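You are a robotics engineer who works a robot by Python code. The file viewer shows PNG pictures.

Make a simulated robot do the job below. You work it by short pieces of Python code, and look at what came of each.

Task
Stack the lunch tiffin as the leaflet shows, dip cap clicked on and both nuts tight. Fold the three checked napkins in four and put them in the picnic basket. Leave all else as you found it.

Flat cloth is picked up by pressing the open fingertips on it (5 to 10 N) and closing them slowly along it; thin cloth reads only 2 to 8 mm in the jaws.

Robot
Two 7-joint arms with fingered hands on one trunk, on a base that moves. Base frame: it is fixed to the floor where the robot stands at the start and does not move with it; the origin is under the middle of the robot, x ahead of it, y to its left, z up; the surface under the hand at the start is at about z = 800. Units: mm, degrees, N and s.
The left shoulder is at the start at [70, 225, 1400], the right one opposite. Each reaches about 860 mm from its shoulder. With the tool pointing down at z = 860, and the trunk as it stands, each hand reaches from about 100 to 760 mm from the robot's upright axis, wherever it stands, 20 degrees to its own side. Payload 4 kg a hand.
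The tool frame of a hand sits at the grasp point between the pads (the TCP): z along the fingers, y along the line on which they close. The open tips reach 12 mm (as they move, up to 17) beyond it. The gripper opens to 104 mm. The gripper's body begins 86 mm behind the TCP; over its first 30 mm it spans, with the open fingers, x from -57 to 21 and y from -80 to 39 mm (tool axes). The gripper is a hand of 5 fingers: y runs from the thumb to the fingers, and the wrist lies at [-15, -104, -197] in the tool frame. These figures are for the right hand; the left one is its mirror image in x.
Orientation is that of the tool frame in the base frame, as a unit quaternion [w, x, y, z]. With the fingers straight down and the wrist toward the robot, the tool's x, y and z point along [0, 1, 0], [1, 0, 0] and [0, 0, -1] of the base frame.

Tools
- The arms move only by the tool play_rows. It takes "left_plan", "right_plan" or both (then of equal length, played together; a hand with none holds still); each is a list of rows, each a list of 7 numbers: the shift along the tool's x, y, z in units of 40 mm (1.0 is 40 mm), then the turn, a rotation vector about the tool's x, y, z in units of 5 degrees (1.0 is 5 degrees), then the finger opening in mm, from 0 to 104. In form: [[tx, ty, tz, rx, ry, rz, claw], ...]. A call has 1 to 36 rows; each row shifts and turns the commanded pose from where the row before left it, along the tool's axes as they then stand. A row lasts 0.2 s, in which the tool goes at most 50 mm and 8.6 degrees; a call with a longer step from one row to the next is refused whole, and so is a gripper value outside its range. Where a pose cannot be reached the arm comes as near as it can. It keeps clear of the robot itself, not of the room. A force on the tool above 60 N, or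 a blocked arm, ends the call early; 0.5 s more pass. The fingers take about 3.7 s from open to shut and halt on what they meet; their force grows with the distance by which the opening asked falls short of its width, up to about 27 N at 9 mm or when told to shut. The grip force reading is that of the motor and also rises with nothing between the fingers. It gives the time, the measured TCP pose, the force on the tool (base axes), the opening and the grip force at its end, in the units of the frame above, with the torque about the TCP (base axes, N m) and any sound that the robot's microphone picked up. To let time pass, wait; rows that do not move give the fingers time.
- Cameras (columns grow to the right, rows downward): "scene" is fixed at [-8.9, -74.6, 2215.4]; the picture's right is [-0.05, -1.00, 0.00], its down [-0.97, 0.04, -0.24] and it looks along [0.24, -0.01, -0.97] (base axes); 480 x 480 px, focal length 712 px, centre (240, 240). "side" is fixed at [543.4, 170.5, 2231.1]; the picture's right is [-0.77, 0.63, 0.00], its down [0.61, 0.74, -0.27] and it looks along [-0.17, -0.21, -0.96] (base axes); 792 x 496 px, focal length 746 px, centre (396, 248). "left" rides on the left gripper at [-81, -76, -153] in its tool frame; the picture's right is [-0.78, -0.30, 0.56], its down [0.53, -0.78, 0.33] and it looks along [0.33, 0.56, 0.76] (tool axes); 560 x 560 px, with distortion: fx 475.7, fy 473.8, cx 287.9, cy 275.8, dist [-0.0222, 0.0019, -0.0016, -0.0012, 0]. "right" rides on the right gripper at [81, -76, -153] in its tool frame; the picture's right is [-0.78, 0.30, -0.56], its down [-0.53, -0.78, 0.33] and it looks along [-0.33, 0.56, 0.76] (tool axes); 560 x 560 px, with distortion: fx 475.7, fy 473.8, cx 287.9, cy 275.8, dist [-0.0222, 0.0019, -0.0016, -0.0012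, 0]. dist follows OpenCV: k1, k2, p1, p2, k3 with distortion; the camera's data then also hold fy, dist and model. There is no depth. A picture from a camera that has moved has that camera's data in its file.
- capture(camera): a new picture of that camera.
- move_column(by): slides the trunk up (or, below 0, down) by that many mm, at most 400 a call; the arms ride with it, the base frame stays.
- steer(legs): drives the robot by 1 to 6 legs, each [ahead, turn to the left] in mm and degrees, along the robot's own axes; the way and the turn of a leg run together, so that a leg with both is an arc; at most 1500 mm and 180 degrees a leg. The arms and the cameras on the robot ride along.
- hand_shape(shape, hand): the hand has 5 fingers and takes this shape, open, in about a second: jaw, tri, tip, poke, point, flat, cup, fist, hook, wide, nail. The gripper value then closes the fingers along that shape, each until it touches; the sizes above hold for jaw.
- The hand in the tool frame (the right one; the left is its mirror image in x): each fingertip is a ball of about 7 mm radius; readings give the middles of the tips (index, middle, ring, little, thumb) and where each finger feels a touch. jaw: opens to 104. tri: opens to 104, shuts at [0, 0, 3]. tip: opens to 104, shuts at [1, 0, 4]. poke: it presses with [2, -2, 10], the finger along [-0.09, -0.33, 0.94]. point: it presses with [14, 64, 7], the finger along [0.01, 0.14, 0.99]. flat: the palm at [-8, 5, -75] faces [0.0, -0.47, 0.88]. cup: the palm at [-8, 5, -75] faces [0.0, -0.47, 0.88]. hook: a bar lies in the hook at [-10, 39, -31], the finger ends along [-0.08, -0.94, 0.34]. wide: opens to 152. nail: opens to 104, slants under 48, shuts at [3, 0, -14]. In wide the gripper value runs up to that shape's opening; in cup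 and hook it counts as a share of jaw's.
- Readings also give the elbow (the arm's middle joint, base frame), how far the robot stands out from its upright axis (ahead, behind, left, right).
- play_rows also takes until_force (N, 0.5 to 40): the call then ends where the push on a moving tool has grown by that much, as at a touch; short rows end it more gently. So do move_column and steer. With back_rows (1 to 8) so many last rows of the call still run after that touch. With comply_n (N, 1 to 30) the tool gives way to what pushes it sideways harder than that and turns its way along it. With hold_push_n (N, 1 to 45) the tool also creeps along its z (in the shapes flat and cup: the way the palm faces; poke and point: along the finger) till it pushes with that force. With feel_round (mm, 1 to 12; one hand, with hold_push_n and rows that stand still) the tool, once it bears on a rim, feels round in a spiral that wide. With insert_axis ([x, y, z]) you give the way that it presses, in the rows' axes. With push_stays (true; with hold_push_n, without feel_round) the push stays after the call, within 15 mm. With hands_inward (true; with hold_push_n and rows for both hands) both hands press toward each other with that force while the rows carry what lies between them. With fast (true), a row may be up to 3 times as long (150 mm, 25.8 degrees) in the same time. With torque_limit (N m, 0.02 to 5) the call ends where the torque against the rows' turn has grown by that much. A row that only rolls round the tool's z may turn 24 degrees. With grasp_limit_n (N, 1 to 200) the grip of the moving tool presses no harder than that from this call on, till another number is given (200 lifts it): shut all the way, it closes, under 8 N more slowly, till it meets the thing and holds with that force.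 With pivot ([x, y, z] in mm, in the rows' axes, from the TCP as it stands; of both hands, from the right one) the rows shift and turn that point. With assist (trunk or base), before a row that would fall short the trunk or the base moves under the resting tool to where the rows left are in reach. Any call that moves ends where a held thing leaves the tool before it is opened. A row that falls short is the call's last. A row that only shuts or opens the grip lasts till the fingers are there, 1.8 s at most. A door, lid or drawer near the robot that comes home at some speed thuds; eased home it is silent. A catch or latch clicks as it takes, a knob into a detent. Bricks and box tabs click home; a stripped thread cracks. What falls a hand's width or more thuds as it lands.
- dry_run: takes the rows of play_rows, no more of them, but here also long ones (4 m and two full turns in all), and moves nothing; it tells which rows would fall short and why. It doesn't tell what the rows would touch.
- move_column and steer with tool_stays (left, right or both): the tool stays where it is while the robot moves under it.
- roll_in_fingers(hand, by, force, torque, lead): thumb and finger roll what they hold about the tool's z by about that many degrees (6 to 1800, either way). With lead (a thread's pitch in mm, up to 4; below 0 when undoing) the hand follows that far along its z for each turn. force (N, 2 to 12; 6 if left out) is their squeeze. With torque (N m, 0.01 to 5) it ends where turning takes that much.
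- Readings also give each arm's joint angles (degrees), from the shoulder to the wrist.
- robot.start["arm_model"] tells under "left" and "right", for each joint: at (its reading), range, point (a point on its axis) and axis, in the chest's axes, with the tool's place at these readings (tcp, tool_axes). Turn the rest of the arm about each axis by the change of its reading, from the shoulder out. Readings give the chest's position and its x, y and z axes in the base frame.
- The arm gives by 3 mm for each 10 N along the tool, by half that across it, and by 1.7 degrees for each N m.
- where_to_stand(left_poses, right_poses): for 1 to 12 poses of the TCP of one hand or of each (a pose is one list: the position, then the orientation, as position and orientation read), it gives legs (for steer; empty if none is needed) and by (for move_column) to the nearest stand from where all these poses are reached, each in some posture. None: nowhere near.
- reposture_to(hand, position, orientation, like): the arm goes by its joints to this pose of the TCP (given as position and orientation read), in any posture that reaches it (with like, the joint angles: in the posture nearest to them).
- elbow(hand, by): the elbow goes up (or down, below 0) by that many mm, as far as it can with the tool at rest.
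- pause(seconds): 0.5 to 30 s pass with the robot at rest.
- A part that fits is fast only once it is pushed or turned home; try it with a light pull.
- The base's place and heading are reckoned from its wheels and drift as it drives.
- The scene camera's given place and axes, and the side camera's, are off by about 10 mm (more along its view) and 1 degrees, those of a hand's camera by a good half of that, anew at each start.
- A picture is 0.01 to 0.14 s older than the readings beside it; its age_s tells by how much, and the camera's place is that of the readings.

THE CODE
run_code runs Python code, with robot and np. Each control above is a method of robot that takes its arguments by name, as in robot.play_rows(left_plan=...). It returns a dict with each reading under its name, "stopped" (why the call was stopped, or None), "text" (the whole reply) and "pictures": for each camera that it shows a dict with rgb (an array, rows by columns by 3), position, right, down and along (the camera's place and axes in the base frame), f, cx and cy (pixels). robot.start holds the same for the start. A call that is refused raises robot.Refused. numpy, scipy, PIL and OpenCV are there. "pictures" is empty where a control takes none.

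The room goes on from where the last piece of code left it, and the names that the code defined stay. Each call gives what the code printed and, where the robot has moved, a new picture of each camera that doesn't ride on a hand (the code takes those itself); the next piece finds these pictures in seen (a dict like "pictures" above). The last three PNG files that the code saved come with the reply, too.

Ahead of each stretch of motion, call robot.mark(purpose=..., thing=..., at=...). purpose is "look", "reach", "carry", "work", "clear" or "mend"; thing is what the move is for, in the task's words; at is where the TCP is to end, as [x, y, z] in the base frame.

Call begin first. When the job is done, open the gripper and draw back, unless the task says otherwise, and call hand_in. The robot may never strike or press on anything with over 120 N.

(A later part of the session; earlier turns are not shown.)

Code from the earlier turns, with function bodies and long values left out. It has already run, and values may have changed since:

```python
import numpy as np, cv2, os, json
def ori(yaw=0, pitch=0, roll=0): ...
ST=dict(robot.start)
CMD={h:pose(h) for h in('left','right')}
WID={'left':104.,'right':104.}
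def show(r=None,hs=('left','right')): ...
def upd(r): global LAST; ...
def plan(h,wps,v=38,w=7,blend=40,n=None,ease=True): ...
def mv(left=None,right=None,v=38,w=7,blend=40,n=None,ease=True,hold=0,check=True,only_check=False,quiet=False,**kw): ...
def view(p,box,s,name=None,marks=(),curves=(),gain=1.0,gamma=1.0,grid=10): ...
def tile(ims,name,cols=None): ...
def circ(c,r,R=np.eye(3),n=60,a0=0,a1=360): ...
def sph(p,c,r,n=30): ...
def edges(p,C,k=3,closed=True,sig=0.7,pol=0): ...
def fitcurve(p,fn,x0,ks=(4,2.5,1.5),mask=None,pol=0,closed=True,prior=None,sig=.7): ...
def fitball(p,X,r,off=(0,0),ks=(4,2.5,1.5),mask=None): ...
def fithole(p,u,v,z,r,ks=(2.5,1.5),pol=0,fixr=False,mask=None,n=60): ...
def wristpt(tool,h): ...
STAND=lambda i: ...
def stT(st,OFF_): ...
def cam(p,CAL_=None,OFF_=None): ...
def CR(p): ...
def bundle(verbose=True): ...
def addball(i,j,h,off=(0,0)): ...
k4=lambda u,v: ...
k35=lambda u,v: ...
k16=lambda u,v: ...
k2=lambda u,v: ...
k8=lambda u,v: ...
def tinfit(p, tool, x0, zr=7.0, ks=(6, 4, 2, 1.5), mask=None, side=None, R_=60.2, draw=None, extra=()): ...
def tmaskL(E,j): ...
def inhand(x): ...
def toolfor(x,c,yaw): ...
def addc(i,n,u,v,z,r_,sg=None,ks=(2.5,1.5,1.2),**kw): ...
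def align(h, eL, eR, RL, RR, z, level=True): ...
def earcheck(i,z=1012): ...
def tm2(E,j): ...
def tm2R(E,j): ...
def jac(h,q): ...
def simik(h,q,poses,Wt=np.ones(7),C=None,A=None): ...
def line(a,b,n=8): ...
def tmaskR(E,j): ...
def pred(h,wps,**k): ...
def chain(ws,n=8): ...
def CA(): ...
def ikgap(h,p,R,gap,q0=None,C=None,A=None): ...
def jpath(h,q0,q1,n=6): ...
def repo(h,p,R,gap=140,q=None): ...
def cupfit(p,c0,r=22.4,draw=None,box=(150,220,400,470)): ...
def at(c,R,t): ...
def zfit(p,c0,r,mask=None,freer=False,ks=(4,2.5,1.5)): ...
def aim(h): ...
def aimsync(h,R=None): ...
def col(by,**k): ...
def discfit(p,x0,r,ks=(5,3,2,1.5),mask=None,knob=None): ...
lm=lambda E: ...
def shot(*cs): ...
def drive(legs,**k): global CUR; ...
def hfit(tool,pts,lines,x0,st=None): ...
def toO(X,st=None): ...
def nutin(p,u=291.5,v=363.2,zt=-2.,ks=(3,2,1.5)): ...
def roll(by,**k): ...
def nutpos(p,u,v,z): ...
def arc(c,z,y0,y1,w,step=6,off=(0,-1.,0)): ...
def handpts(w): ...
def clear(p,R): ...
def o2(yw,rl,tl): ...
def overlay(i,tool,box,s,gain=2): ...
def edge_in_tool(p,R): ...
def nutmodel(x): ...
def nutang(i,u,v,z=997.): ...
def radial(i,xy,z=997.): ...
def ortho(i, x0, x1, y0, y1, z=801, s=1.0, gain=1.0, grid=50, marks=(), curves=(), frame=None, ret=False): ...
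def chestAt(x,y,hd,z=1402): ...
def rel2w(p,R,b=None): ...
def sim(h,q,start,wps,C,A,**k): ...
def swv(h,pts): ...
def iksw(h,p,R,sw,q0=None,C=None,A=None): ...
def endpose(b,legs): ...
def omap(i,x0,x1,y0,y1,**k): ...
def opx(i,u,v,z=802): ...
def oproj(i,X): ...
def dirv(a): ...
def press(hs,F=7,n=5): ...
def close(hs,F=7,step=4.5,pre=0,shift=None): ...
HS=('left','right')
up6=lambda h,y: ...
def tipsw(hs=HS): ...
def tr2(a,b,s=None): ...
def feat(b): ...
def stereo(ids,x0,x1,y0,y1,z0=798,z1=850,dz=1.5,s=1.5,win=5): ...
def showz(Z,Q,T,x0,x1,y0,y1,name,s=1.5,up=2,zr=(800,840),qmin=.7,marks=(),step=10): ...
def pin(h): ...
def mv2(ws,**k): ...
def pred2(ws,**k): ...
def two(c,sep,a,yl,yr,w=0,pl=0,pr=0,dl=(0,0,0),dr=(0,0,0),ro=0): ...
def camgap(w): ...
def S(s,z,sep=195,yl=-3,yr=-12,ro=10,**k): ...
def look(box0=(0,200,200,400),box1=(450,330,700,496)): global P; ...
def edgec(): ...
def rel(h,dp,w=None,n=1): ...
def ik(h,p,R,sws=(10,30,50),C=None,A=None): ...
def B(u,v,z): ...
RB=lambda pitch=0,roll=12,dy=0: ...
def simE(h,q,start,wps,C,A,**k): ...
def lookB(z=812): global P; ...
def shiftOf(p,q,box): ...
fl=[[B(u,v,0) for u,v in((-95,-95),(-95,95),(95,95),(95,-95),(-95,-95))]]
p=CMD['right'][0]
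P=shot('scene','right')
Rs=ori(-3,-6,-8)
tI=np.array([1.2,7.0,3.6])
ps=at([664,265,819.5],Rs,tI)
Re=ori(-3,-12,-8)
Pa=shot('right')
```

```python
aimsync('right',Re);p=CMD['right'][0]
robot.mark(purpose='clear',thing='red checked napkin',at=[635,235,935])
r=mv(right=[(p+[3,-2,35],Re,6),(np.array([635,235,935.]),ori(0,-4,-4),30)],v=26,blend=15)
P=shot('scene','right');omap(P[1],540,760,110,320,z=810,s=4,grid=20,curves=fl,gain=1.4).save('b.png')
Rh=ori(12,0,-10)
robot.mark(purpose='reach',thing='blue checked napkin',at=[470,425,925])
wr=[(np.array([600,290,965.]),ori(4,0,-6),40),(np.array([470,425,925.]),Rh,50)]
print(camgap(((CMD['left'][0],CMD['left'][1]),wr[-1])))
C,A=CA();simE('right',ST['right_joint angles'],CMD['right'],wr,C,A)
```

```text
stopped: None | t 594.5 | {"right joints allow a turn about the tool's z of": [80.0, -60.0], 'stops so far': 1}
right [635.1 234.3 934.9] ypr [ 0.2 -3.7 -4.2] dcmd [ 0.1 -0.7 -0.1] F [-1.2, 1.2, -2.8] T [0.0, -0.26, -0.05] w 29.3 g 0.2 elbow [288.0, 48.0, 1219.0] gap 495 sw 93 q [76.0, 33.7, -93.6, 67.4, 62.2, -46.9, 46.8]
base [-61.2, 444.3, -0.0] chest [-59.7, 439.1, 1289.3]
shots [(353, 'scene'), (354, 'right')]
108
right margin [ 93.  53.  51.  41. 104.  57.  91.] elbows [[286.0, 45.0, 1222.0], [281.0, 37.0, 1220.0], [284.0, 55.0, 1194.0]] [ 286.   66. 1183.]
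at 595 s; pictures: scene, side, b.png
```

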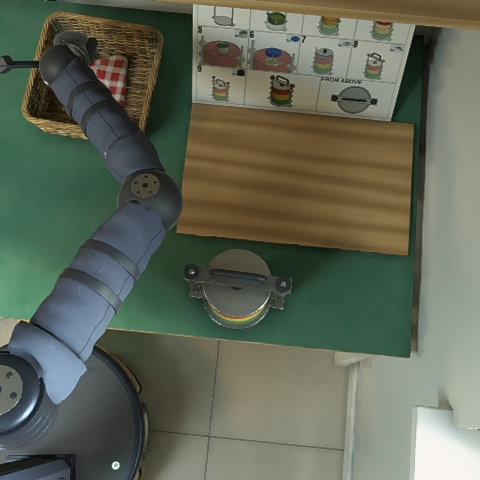

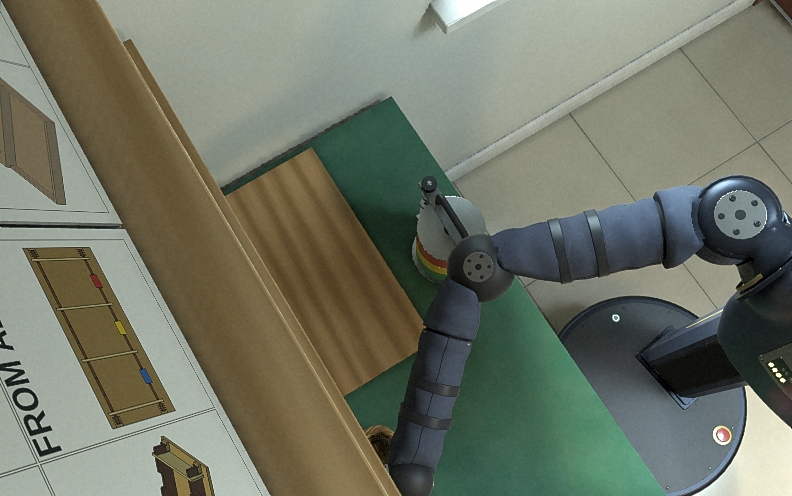

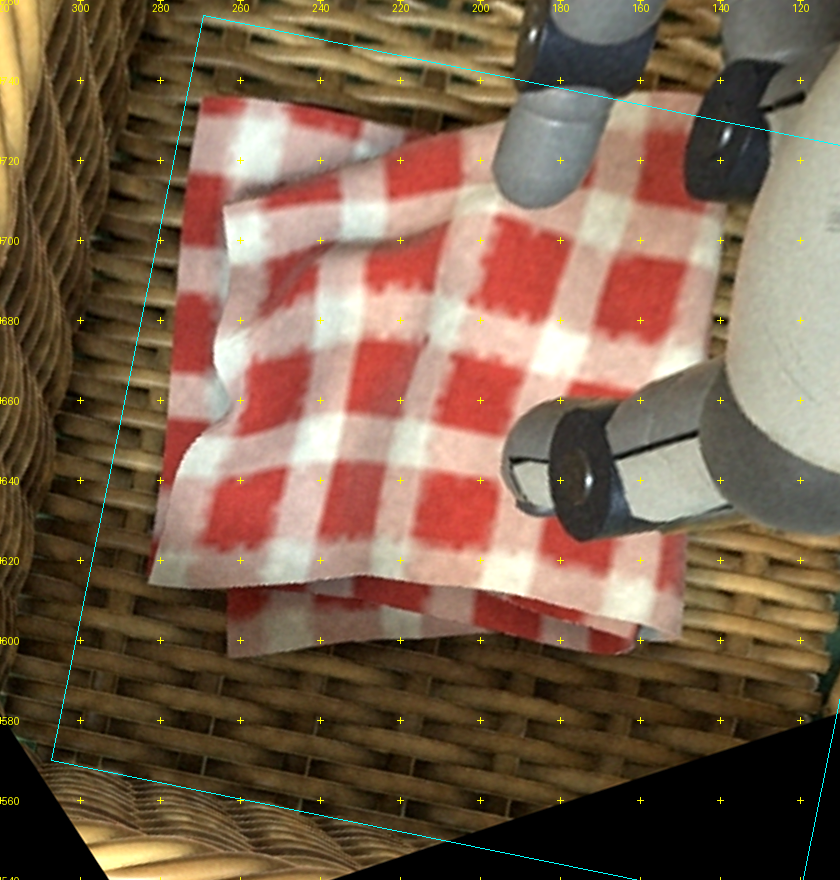

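```python
r=mv(right=wr,v=34)
P=shot('left','right')
tile([view(P[0],(180,0,560,380),2.4,grid=20,gain=1.3),view(P[1],(0,0,380,380),2.4,grid=20,gain=1.2)],'a.png')
tile([omap(p,430,760,420,720,z=803,s=2.6,grid=20,gain=1.3) for p in P],'b.png')
Z,Q,T=stereo([P[1]['id'],P[0]['id']],430,760,420,720);showz(Z,Q,T,430,760,420,720,'c.png')
```

```text
stopped: None | t 597.0 | {"right joints allow a turn about the tool's z of": [130.0, -40.0], 'stops so far': 1}
right [469.4 423.9 925.1] ypr [ 12.    0.4 -10.1] dcmd [-0.6 -1.1  0.1] F [0.5, -0.9, -1.6] T [0.24, -0.01, 0.09] w 48.8 g 0.0 elbow [283.0, 64.0, 1179.1] gap 511 sw 85 q [68.3, 30.7, -94.5, 103.5, 33.3, -58.1, 80.1]
base [-61.2, 444.3, -0.0] chest [-59.8, 439.3, 1289.1]
shots [(355, 'left'), (356, 'right')]
at 597 s; pictures: scene, side, a.png, b.png, c.png
```

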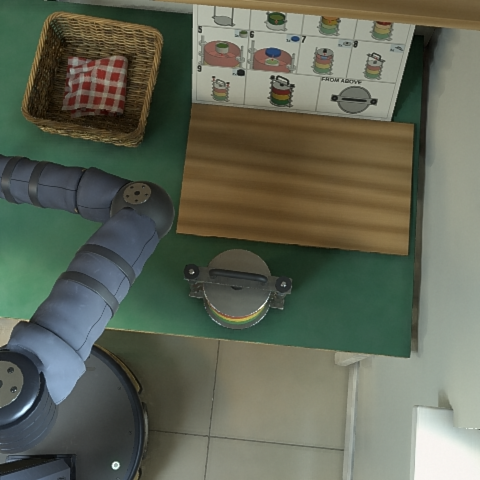

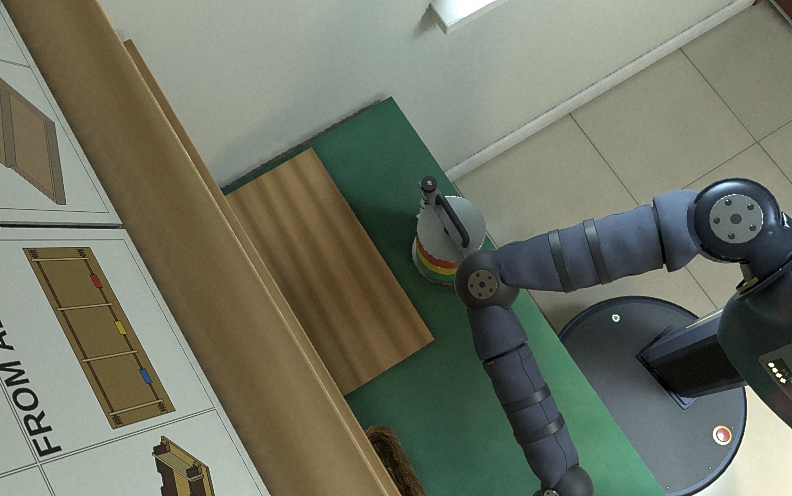

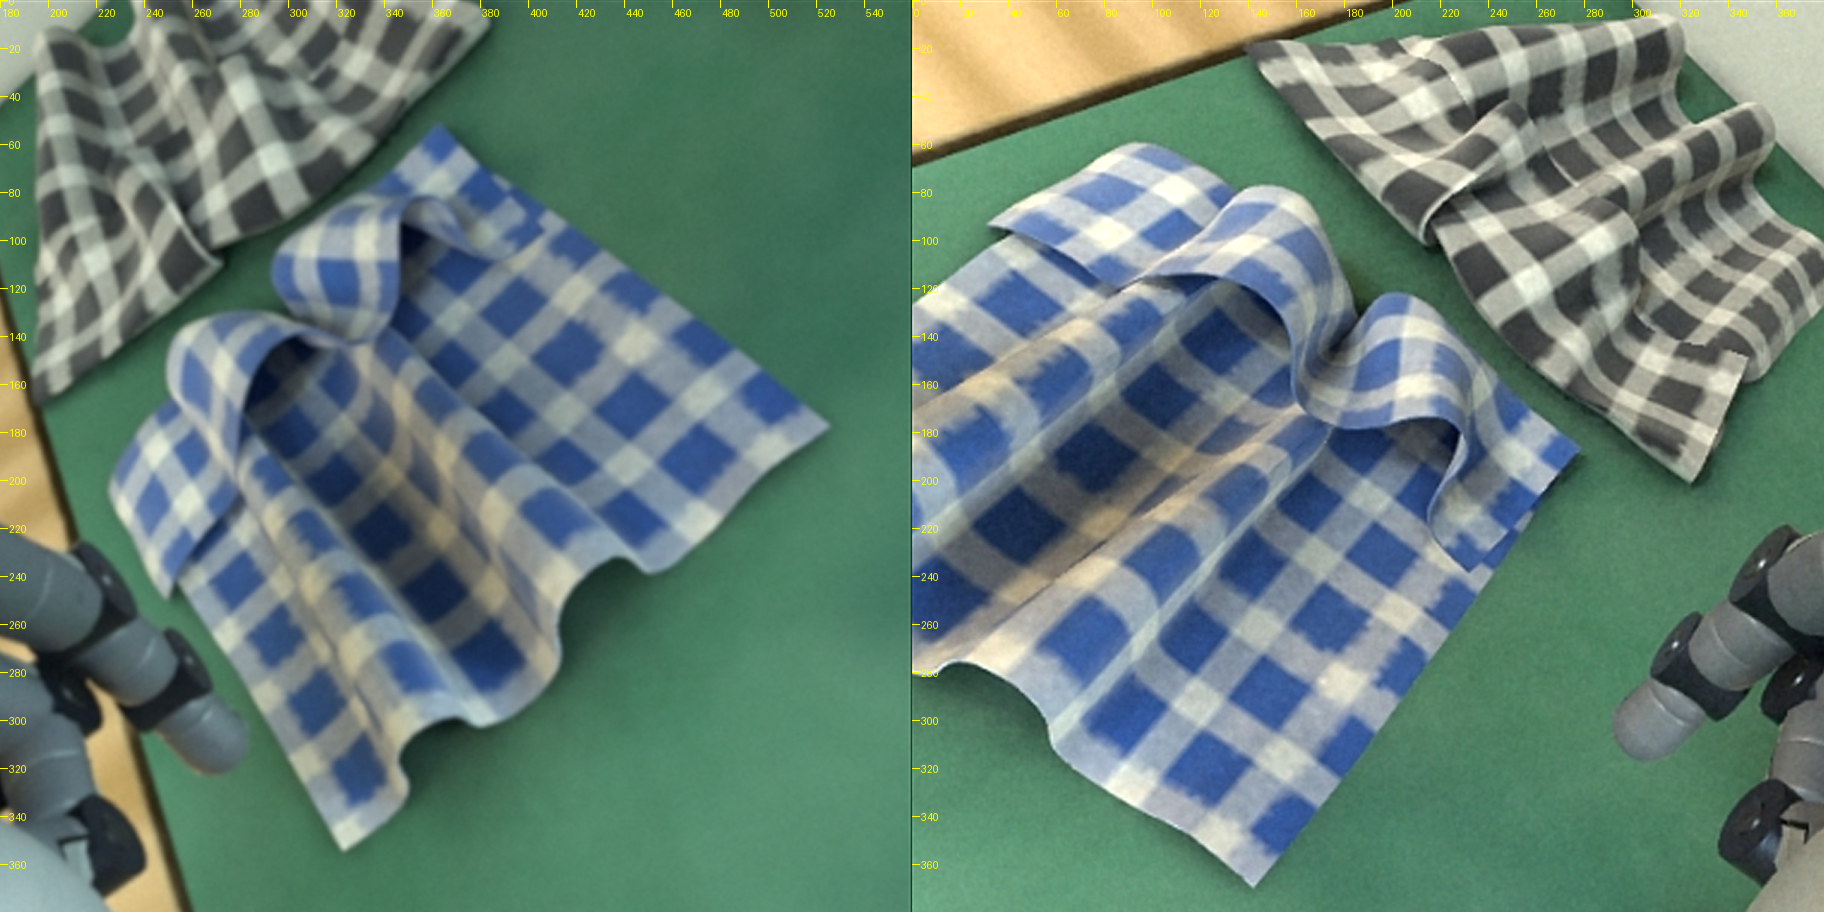

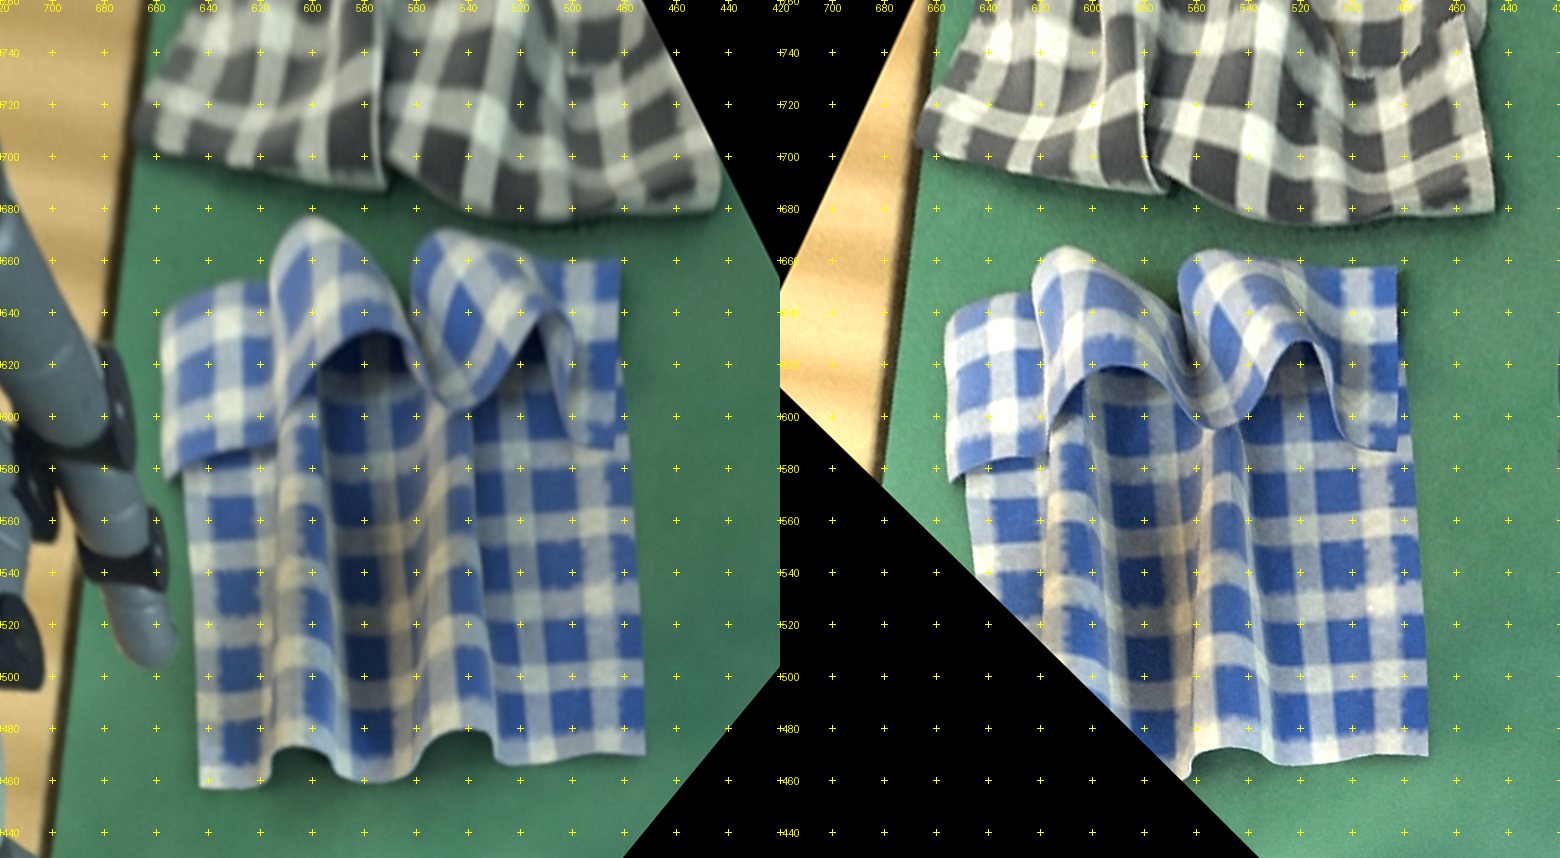

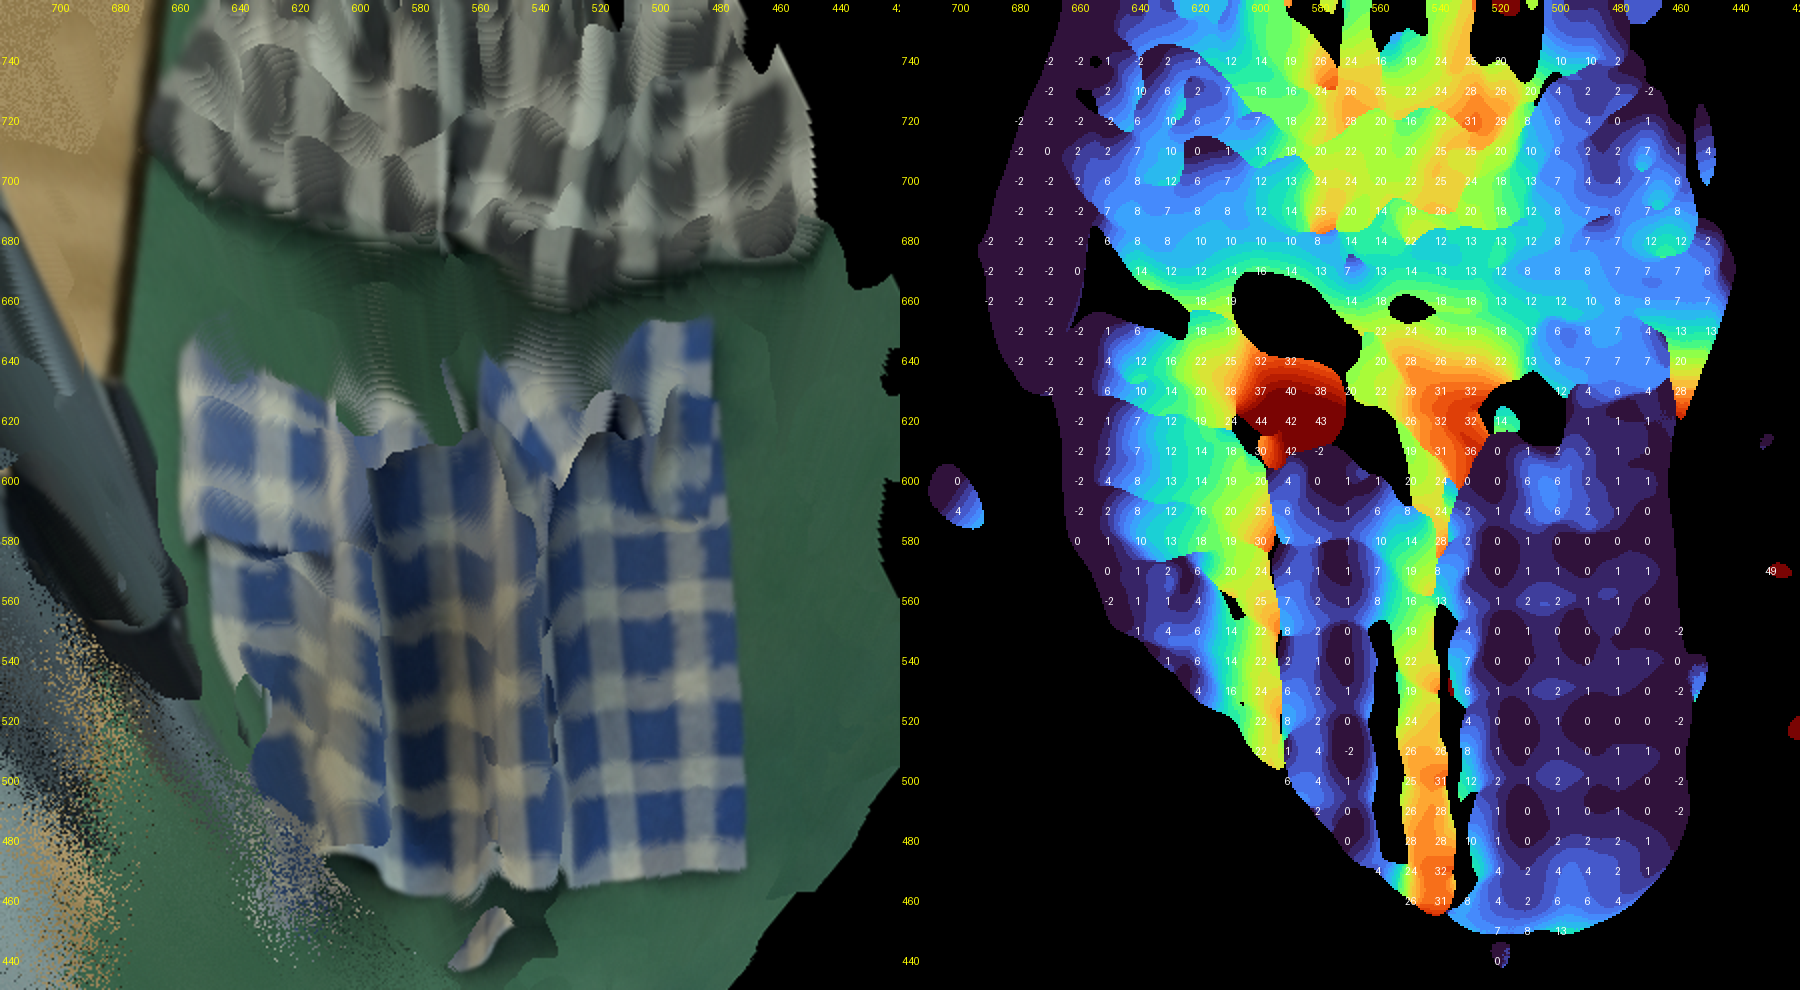

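```python
tile([view(P[0],(215,150,315,260),7,grid=10,gain=1.5),view(P[1],(20,50,120,160),7,grid=10,gain=1.2)],'a.png')
tile([view(P[0],(330,45,430,145),7,grid=10,gain=1.6),view(P[1],(185,150,285,250),7,grid=10,gain=1.3)],'b.png')
```

```text
at 597 s; pictures: a.png, b.png
```

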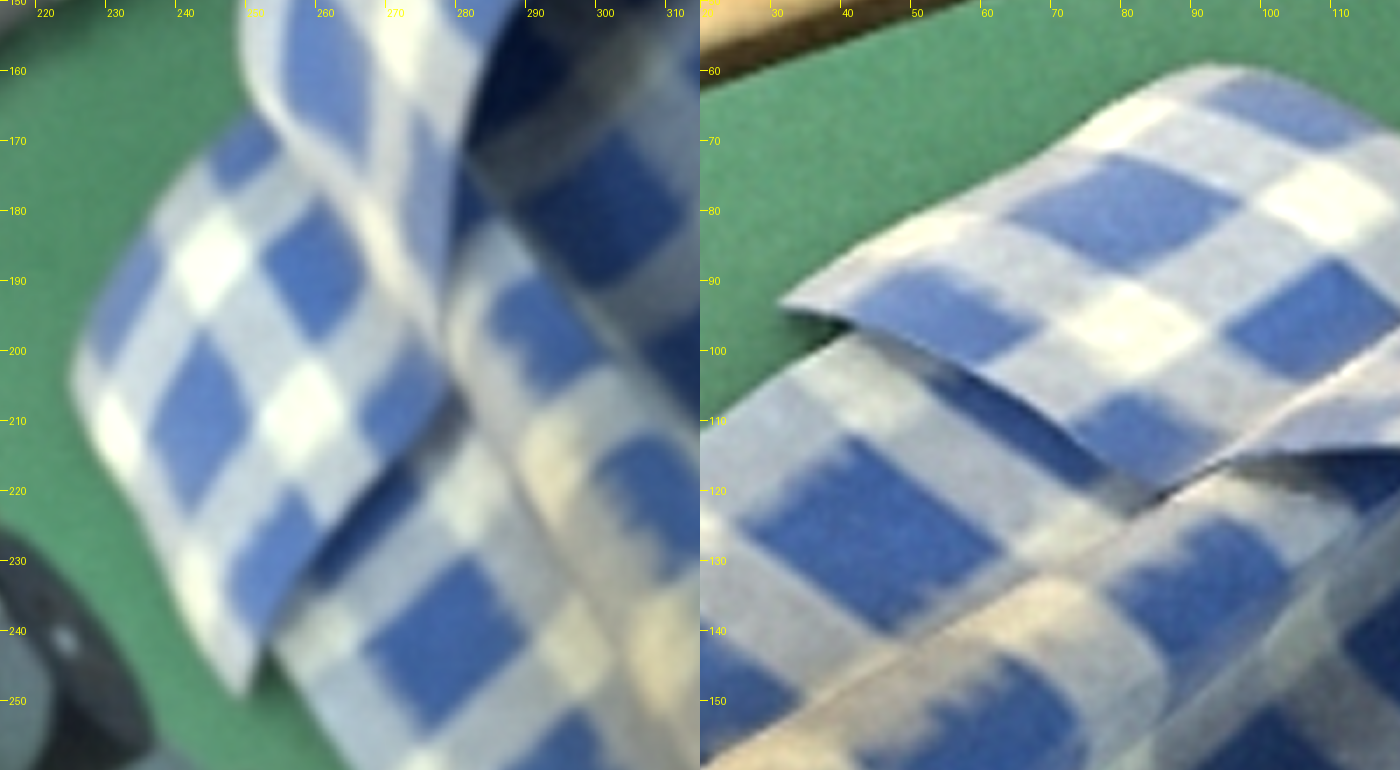

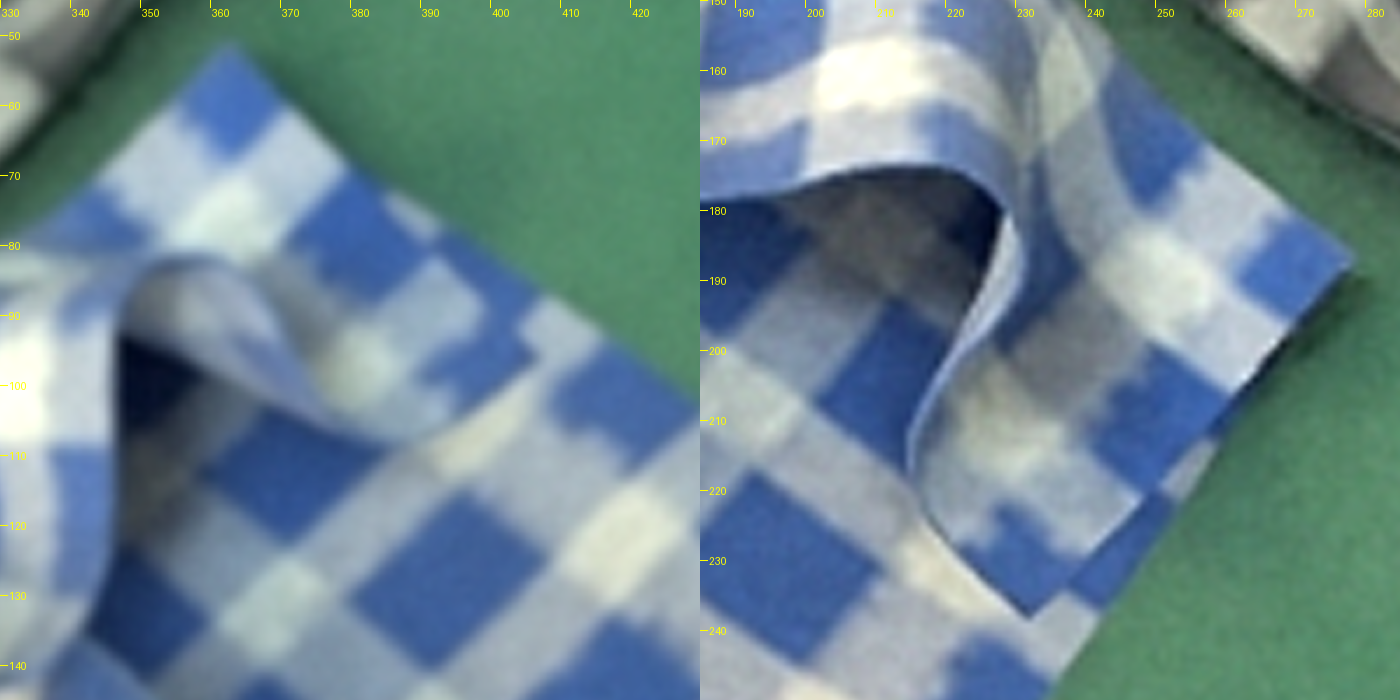

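```python
pts=[('L corner',(249,250),(31,93)),('L e1',(252.5,241.5),(40,96)),('L e2',(261,226),(58,103)),('L e3',(269,216),(73,113)),('L white',(258,210),(81,97)),('L white side',(243,234),(51,84)),('L blue2',(242.5,210),(80,80)),('L white2',(245,187),(108,79)),
('R corner',(406.5,96),(232,238)),('R e1',(395,104.5),(221,229.5)),('R e2',(374,104),(217,204)),('R e3',(368,87),(229,183)),('R white',(381,97),(227,211)),('R white2',(362,77),(250,189)),('R fold',(363,51),(278,187)),('R blue',(381,78),(249,209)),
('near R',(525,177),(142,369))]
for nm,a_,b_ in pts: print(nm,tr2(a_,b_,[P[0],P[1]]))
```

```text
L corner ([576.4, 657.0, 801.0], [0.6, 0.6])
L e1 ([575.5, 648.3, 806.8], [0.8, 0.8])
L e2 ([575.2, 632.7, 814.2], [0.7, 0.7])
L e3 ([578.5, 622.7, 812.5], [1.4, 1.4])
L white ([592.9, 628.9, 812.5], [0.5, 0.5])
L white side ([591.2, 653.6, 804.7], [0.8, 0.8])
L blue2 ([604.9, 640.7, 812.5], [1.0, 1.0])
L white2 ([616.9, 626.7, 819.0], [0.8, 0.8])
R corner ([588.4, 483.5, 801.2], [0.5, 0.5])
R e1 ([587.0, 493.8, 803.5], [1.0, 1.0])
R e2 ([593.1, 506.4, 814.5], [0.4, 0.4])
R e3 ([592.6, 505.2, 836.5], [4.1, 4.1])
R white ([597.7, 498.5, 810.1], [0.1, 0.1])
R white2 ([629.5, 497.6, 809.6], [0.0, 0.0])
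R fold ([649.5, 482.6, 811.2], [0.5, 0.5])
R blue ([614.4, 487.9, 808.5], [0.3, 0.3])
near R ([470.4, 471.3, 801.4], [0.5, 0.5])
at 597 s; pictures: none, as the robot has not moved
```

```python
for h in HS: aimsync(h)
RL=ori(-5,1,20);RR=ori(7,1.2,-4)
tm=np.array([0,0,3.5])
pl_=at([588,637.5,811],RL,tm);pr_=at([601,497,811],RR,tm)
wl=[(np.array([560,640,880.]),RL,36),(pl_+[0,0,25],RL,34),(pl_,RL,34)]
wr=[(np.array([570,490,885.]),RR,42),(pr_+[0,0,25],RR,40),(pr_,RR,40)]
print(camgap((wl[-1],wr[-1])),camgap((wl[0],wr[0])))
C,A=CA()
for h,w_ in(('left',wl),('right',wr)): simE(h,ST[h+'_joint angles'],CMD[h],w_,C,A,v=24,blend=15)
PLl=plan('left',wl,24,7,15,14);PLr=plan('right',wr,24,7,15,14);print([camgap((x,y)) for x,y in zip(PLl,PLr)])
```

```text
66 73
left margin [ 94.  54.  97.  22. 106.  41. 120.] elbows [[132.0, 898.0, 1089.0], [144.0, 890.0, 1088.0], [169.0, 870.0, 1085.0], [199.0, 832.0, 1076.0]] [ 201.  821. 1070.]
right margin [102.  20.  51.  40. 126.  57.  92.] elbows [[288.0, 74.0, 1177.0], [308.0, 132.0, 1170.0], [315.0, 199.0, 1161.0], [303.0, 246.0, 1138.0]] [ 301.  250. 1135.]
[103, 98, 92, 87, 82, 77, 73, 70, 72, 73, 69, 67, 66, 66]
at 597 s; pictures: scene, side
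```

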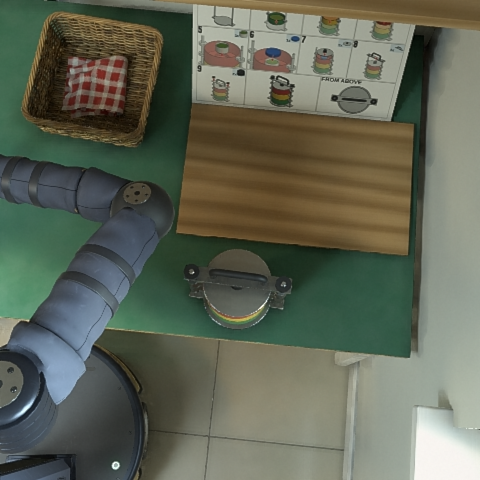

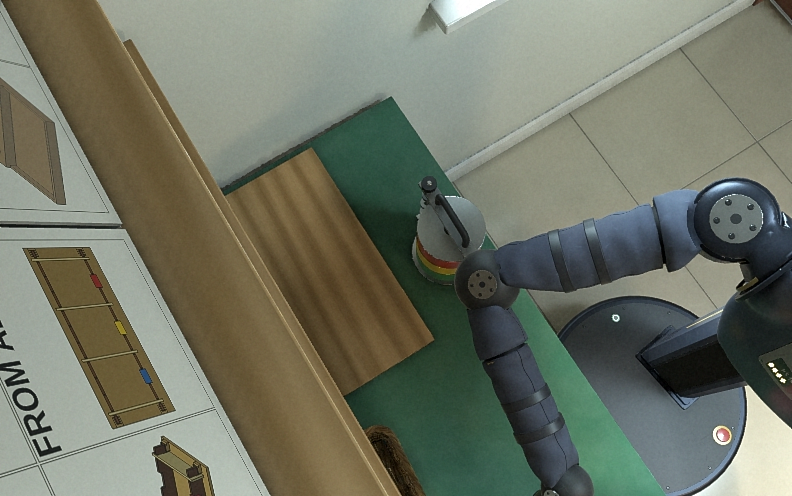

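```python
robot.mark(purpose='reach',thing='blue checked napkin',at=[float(x) for x in pr_])
r=mv(left=wl,right=wr,v=24,blend=15)
r=press(HS,7,6);tipsw()
def lookH(name='a.png',gain=1.3):
    global P
    P=shot('left','right')
    tile([view(P[0],(190,220,470,500),3,grid=20,gain=gain),view(P[1],(110,220,390,500),3,grid=20,gain=gain)],name)
lookH()
```

```text
stopped: None | t 599.7 | {"left joints allow a turn about the tool's z of": [10.0, -100.0], "right joints allow a turn about the tool's z of": [30.0, -20.0], 'stops so far': 1}
left [587.8 638.  813.5] ypr [-5.4  1.  20.2] dcmd [-0.2 -0.7 -0.8] F [0.1, -1.4, 2.0] T [0.41, 0.16, 0.19] w 34.2 g 0.1 elbow [200.0, 818.0, 1067.0] gap 1246 sw 58 q [37.9, 30.2, -47.3, 62.9, 57.7, -37.0, 15.7]
right [601.  498.1 814. ] ypr [ 7.2  1.2 -4.4] dcmd [ 0.   1.4 -0.5] F [-0.8, 0.9, -1.1] T [-0.06, -0.08, -0.2] w 40.3 g 0.2 elbow [297.0, 250.0, 1129.0] gap 697 sw 80 q [60.9, -2.6, -92.5, 42.1, 36.2, -41.1, 64.4]
base [-61.2, 444.3, -0.0] chest [-59.7, 439.7, 1289.5]
stopped: None | t 601.4 | {'left_mean force': [-0.13, -0.01, 5.38], 'left_touch': [None, None, None, None, [5.9, -26.6, 12.2]], 'right_mean force': [-0.73, 0.6, 5.69], "left joints allow a turn about the tool's z of": [50.0, -100.0], "right joints allow a turn about the tool's z of": [30.0, -20.0], 'stops so far': 1}
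left [587.7 637.4 813.2] ypr [-5.4  1.  20.1] dcmd [-0.3 -1.3 -1.1] F [-0.3, 1.1, 7.7] T [0.33, 0.24, 0.12] w 32.7 g 0.1 elbow [202.0, 816.0, 1067.0] gap 1245 sw 58 q [38.2, 29.8, -47.4, 62.1, 57.9, -37.0, 15.3]
right [601.2 498.  812.4] ypr [ 7.2  1.  -4.6] dcmd [ 0.2  1.3 -2.1] F [-0.4, 0.1, 8.4] T [-0.2, 0.25, -0.12] w 40.1 g 0.1 elbow [296.0, 255.0, 1128.0] gap 701 sw 80 q [60.7, -3.4, -92.3, 40.3, 36.8, -40.3, 63.3]
base [-61.2, 444.3, -0.0] chest [-62.1, 439.2, 1289.5]
left tips [[611.9, 633.6, 810.1], [563.2, 639.2, 809.2]] tool [[-0.3, 24.4, 3.9], [0.9, -24.6, 3.5]] T tool [0.21, 0.31, -0.2]
right tips [[628.0, 500.6, 809.3], [573.5, 494.3, 808.9]] tool [[-1.0, 26.9, 3.5], [-0.5, -28.0, 3.0]] T tool [0.26, -0.17, 0.14]
shots [(357, 'left'), (358, 'right')]
at 601 s; pictures: scene, side, a.png
```

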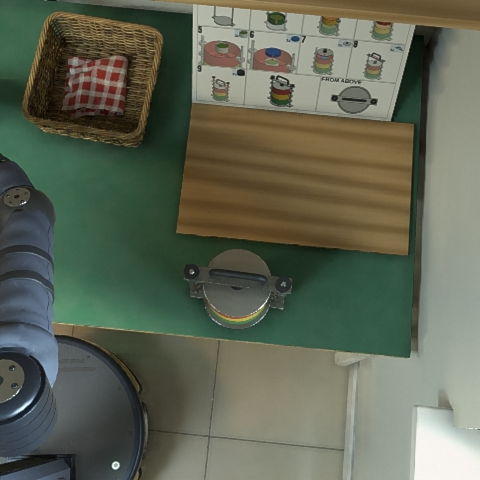

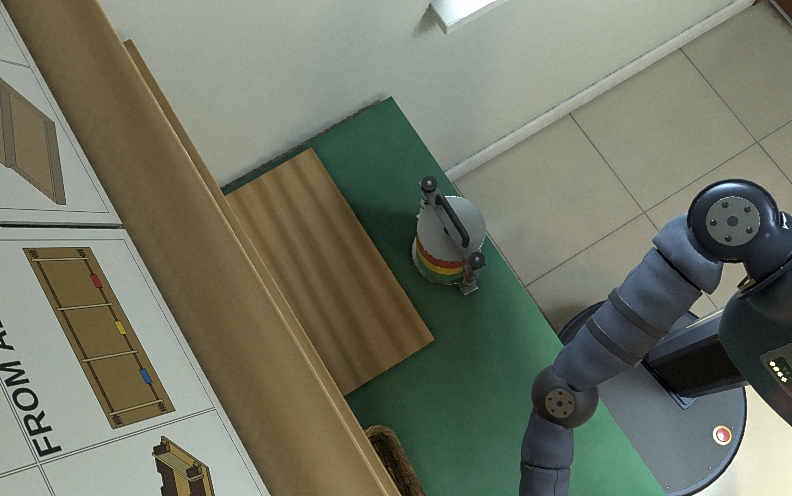

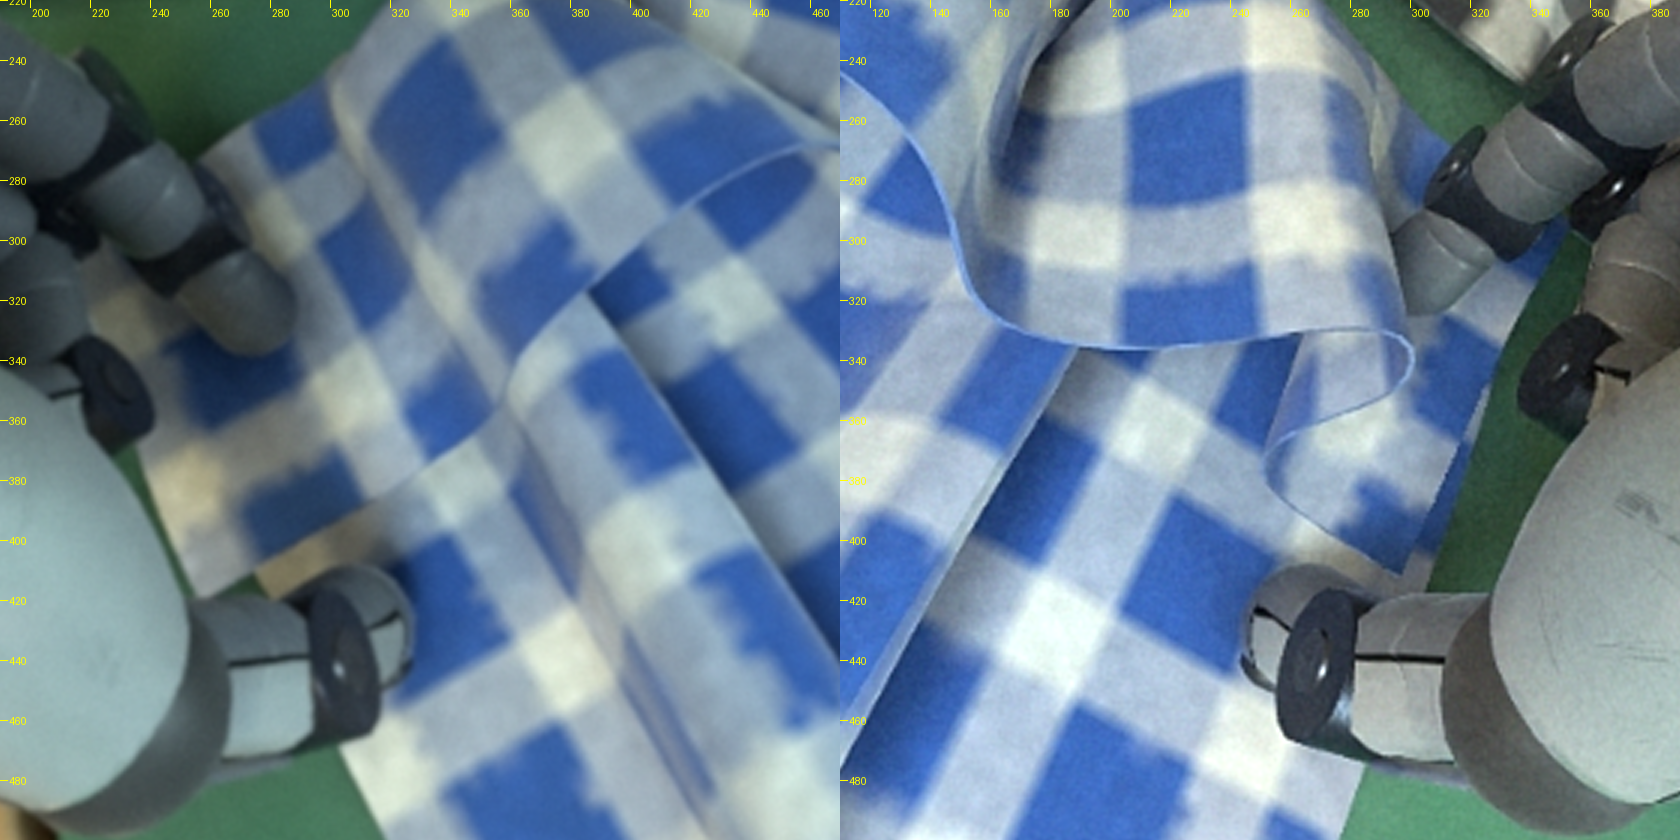

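```python
robot.mark(purpose='work',thing='blue checked napkin',at=[585,495,812])
def closerows(w0,w1,n,keep):  # keep=-1 thumb stays, +1 index stays
    dw=(w0-w1)/n;return [[0,keep*dw/2/40,0,0,0,0,float(w0-dw*(i+1))] for i in range(n)]
r=upd(robot.play_rows(left_plan=closerows(34,10,9,-0.8),right_plan=closerows(40,10,9,-0.8),hold_push_n=7));show(r);tipsw()
WID['left']=WID['right']=10
lookH()
```

```text
stopped: None | t 603.7 | {'left_touch': [None, None, None, None, [0.9, -2.3, 6.0]], "left joints allow a turn about the tool's z of": [10.0, -100.0], "right joints allow a turn about the tool's z of": [30.0, -20.0], 'stops so far': 1}
left [577.8 636.7 809.9] ypr [-5.3  1.2 20.3] dcmd [-10.2  -2.   -4.4] F [0.1, -0.4, 8.5] T [0.22, 0.36, -0.05] w 9.7 g 4.8 elbow [192.0, 822.0, 1063.0] gap 1249 sw 58 q [36.3, 30.9, -47.1, 64.9, 56.2, -36.5, 17.3]
right [589.  498.  809.6] ypr [ 7.4  1.4 -4.3] dcmd [-12.    1.3  -4.9] F [2.4, 1.5, 7.4] T [-0.15, 0.42, -0.15] w 10.4 g 10.6 elbow [295.0, 242.0, 1124.0] gap 688 sw 80 q [60.0, -1.2, -92.8, 45.7, 33.0, -42.4, 67.5]
base [-61.2, 444.3, -0.0] chest [-61.7, 439.2, 1289.5]
left tips [[583.6, 633.9, 809.5], [572.7, 635.0, 810.1]] tool [[-2.0, 6.0, 1.3], [-2.1, -4.9, 0.5]] T tool [0.37, 0.19, -0.08]
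right tips [[594.7, 500.6, 808.7], [586.2, 499.2, 809.4]] tool [[1.8, 6.0, 1.2], [1.5, -2.6, 0.2]] T tool [0.42, -0.1, 0.18]
shots [(359, 'left'), (360, 'right')]
at 604 s; pictures: scene, side, a.png
```

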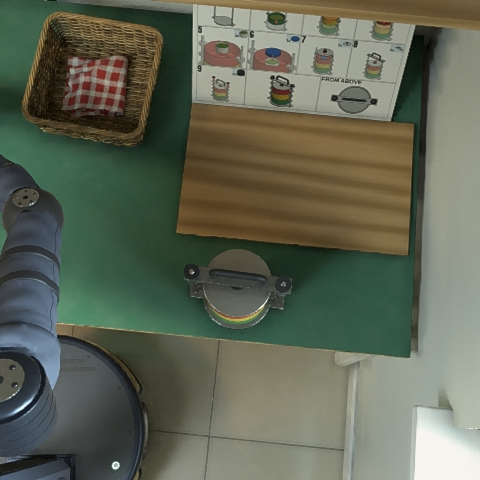

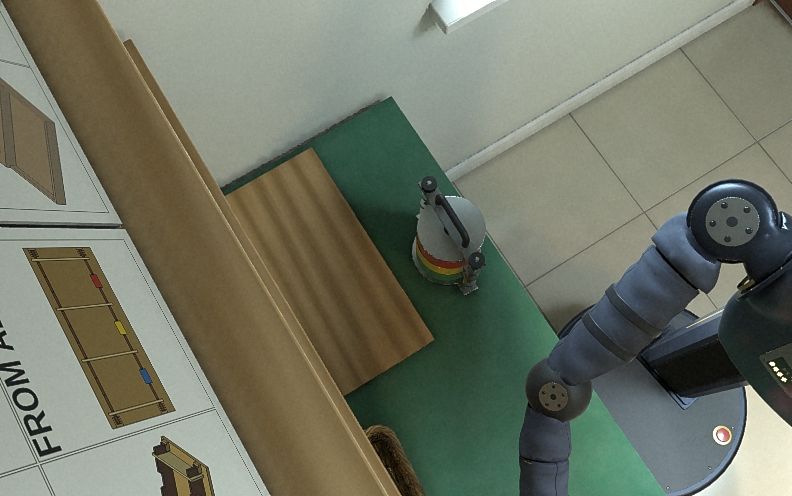

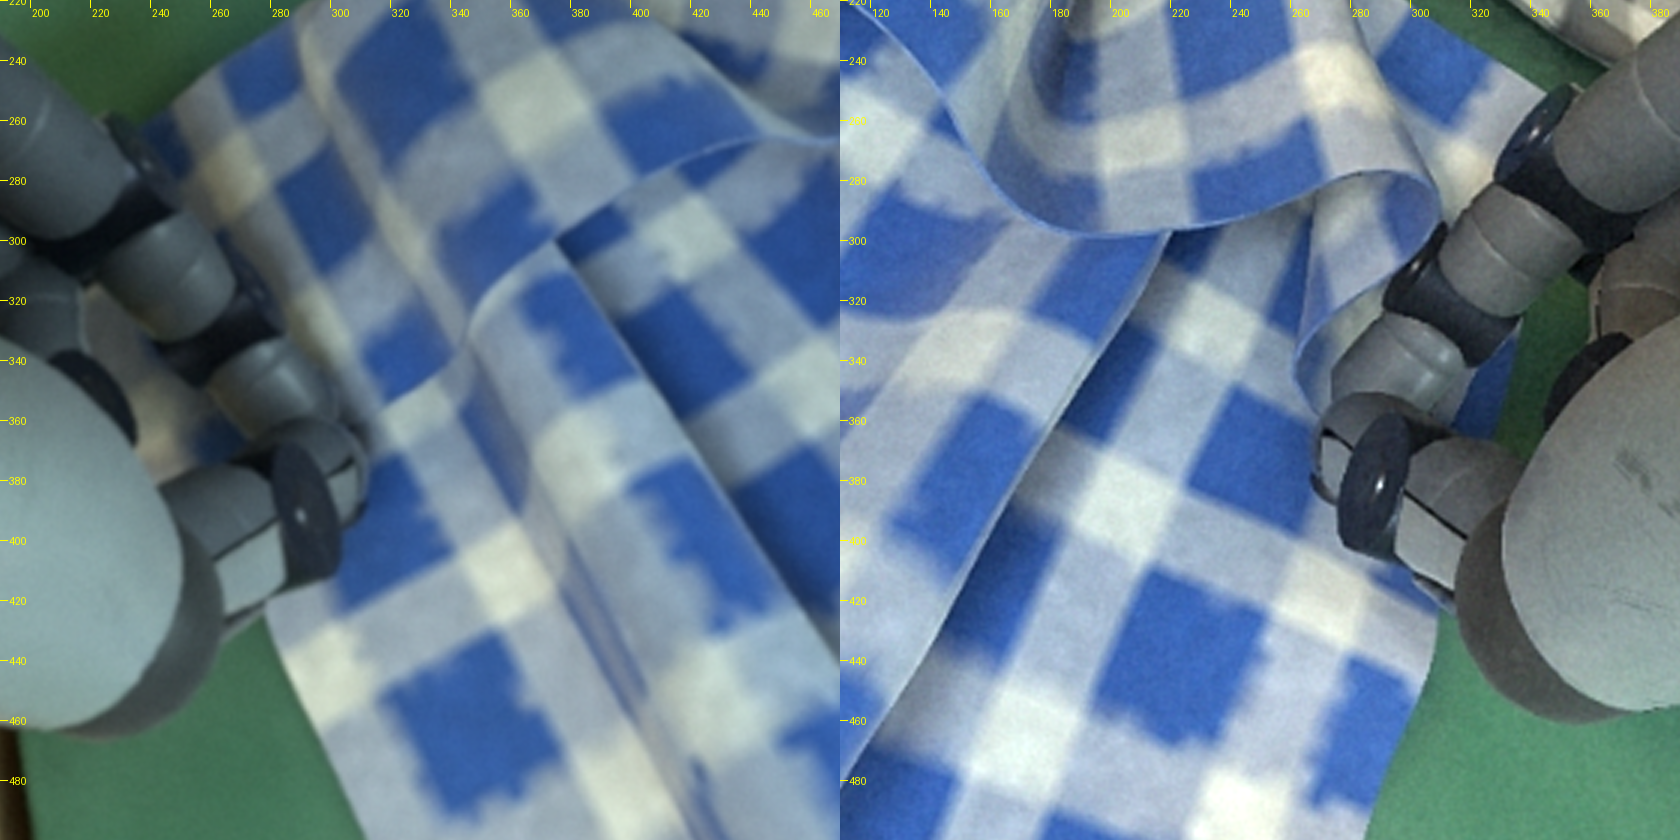

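```python
aimsync('left',RL);aimsync('right',RR)
pL,pR=CMD['left'][0],CMD['right'][0]
RL=ori(-8,0,18);RR=ori(4,0,-8)
wl=[(pL+[0,0,20],CMD['left'][1],16),(np.array([625,641,858.]),RL,30)]
wr=[(pR+[0,0,20],CMD['right'][1],16),(np.array([635,494,858.]),RR,30)]
print(camgap((wl[-1],wr[-1])))
robot.mark(purpose='mend',thing='blue checked napkin',at=[635,494,858])
r=mv(left=wl,right=wr,v=20,blend=10)
P=shot('left','right')
tile([view(P[0],(190,200,490,500),3,grid=20,gain=1.4),view(P[1],(90,200,390,500),3,grid=20,gain=1.3)],'a.png')
tile([omap(p,560,720,450,690,z=808,s=3.6,grid=10,gain=1.3) for p in P],'b.png')
```

```text
76
stopped: None | t 605.4 | {"left joints allow a turn about the tool's z of": [40.0, -90.0], "right joints allow a turn about the tool's z of": [20.0, -20.0], 'stops so far': 1}
left [625.1 640.9 857.7] ypr [-8.3 -0.  17.8] dcmd [ 0.1 -0.1 -0.3] F [-1.0, -0.7, 0.6] T [0.08, -0.24, -0.06] w 30.0 g 0.0 elbow [235.0, 804.0, 1092.0] gap 1237 sw 56 q [46.2, 27.5, -47.2, 56.7, 61.4, -43.9, 8.6]
right [635.1 493.9 857. ] ypr [ 4.4 -0.2 -8.1] dcmd [ 0.1 -0.1 -1. ] F [-1.5, 1.3, -0.3] T [-0.21, -0.1, -0.18] w 28.7 g 0.1 elbow [307.0, 256.0, 1149.0] gap 704 sw 77 q [64.3, -3.7, -86.4, 37.0, 44.3, -41.6, 56.0]
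base [-61.2, 444.3, -0.0] chest [-59.5, 439.3, 1289.4]
shots [(361, 'left'), (362, 'right')]
at 605 s; pictures: scene, side, a.png, b.png
```

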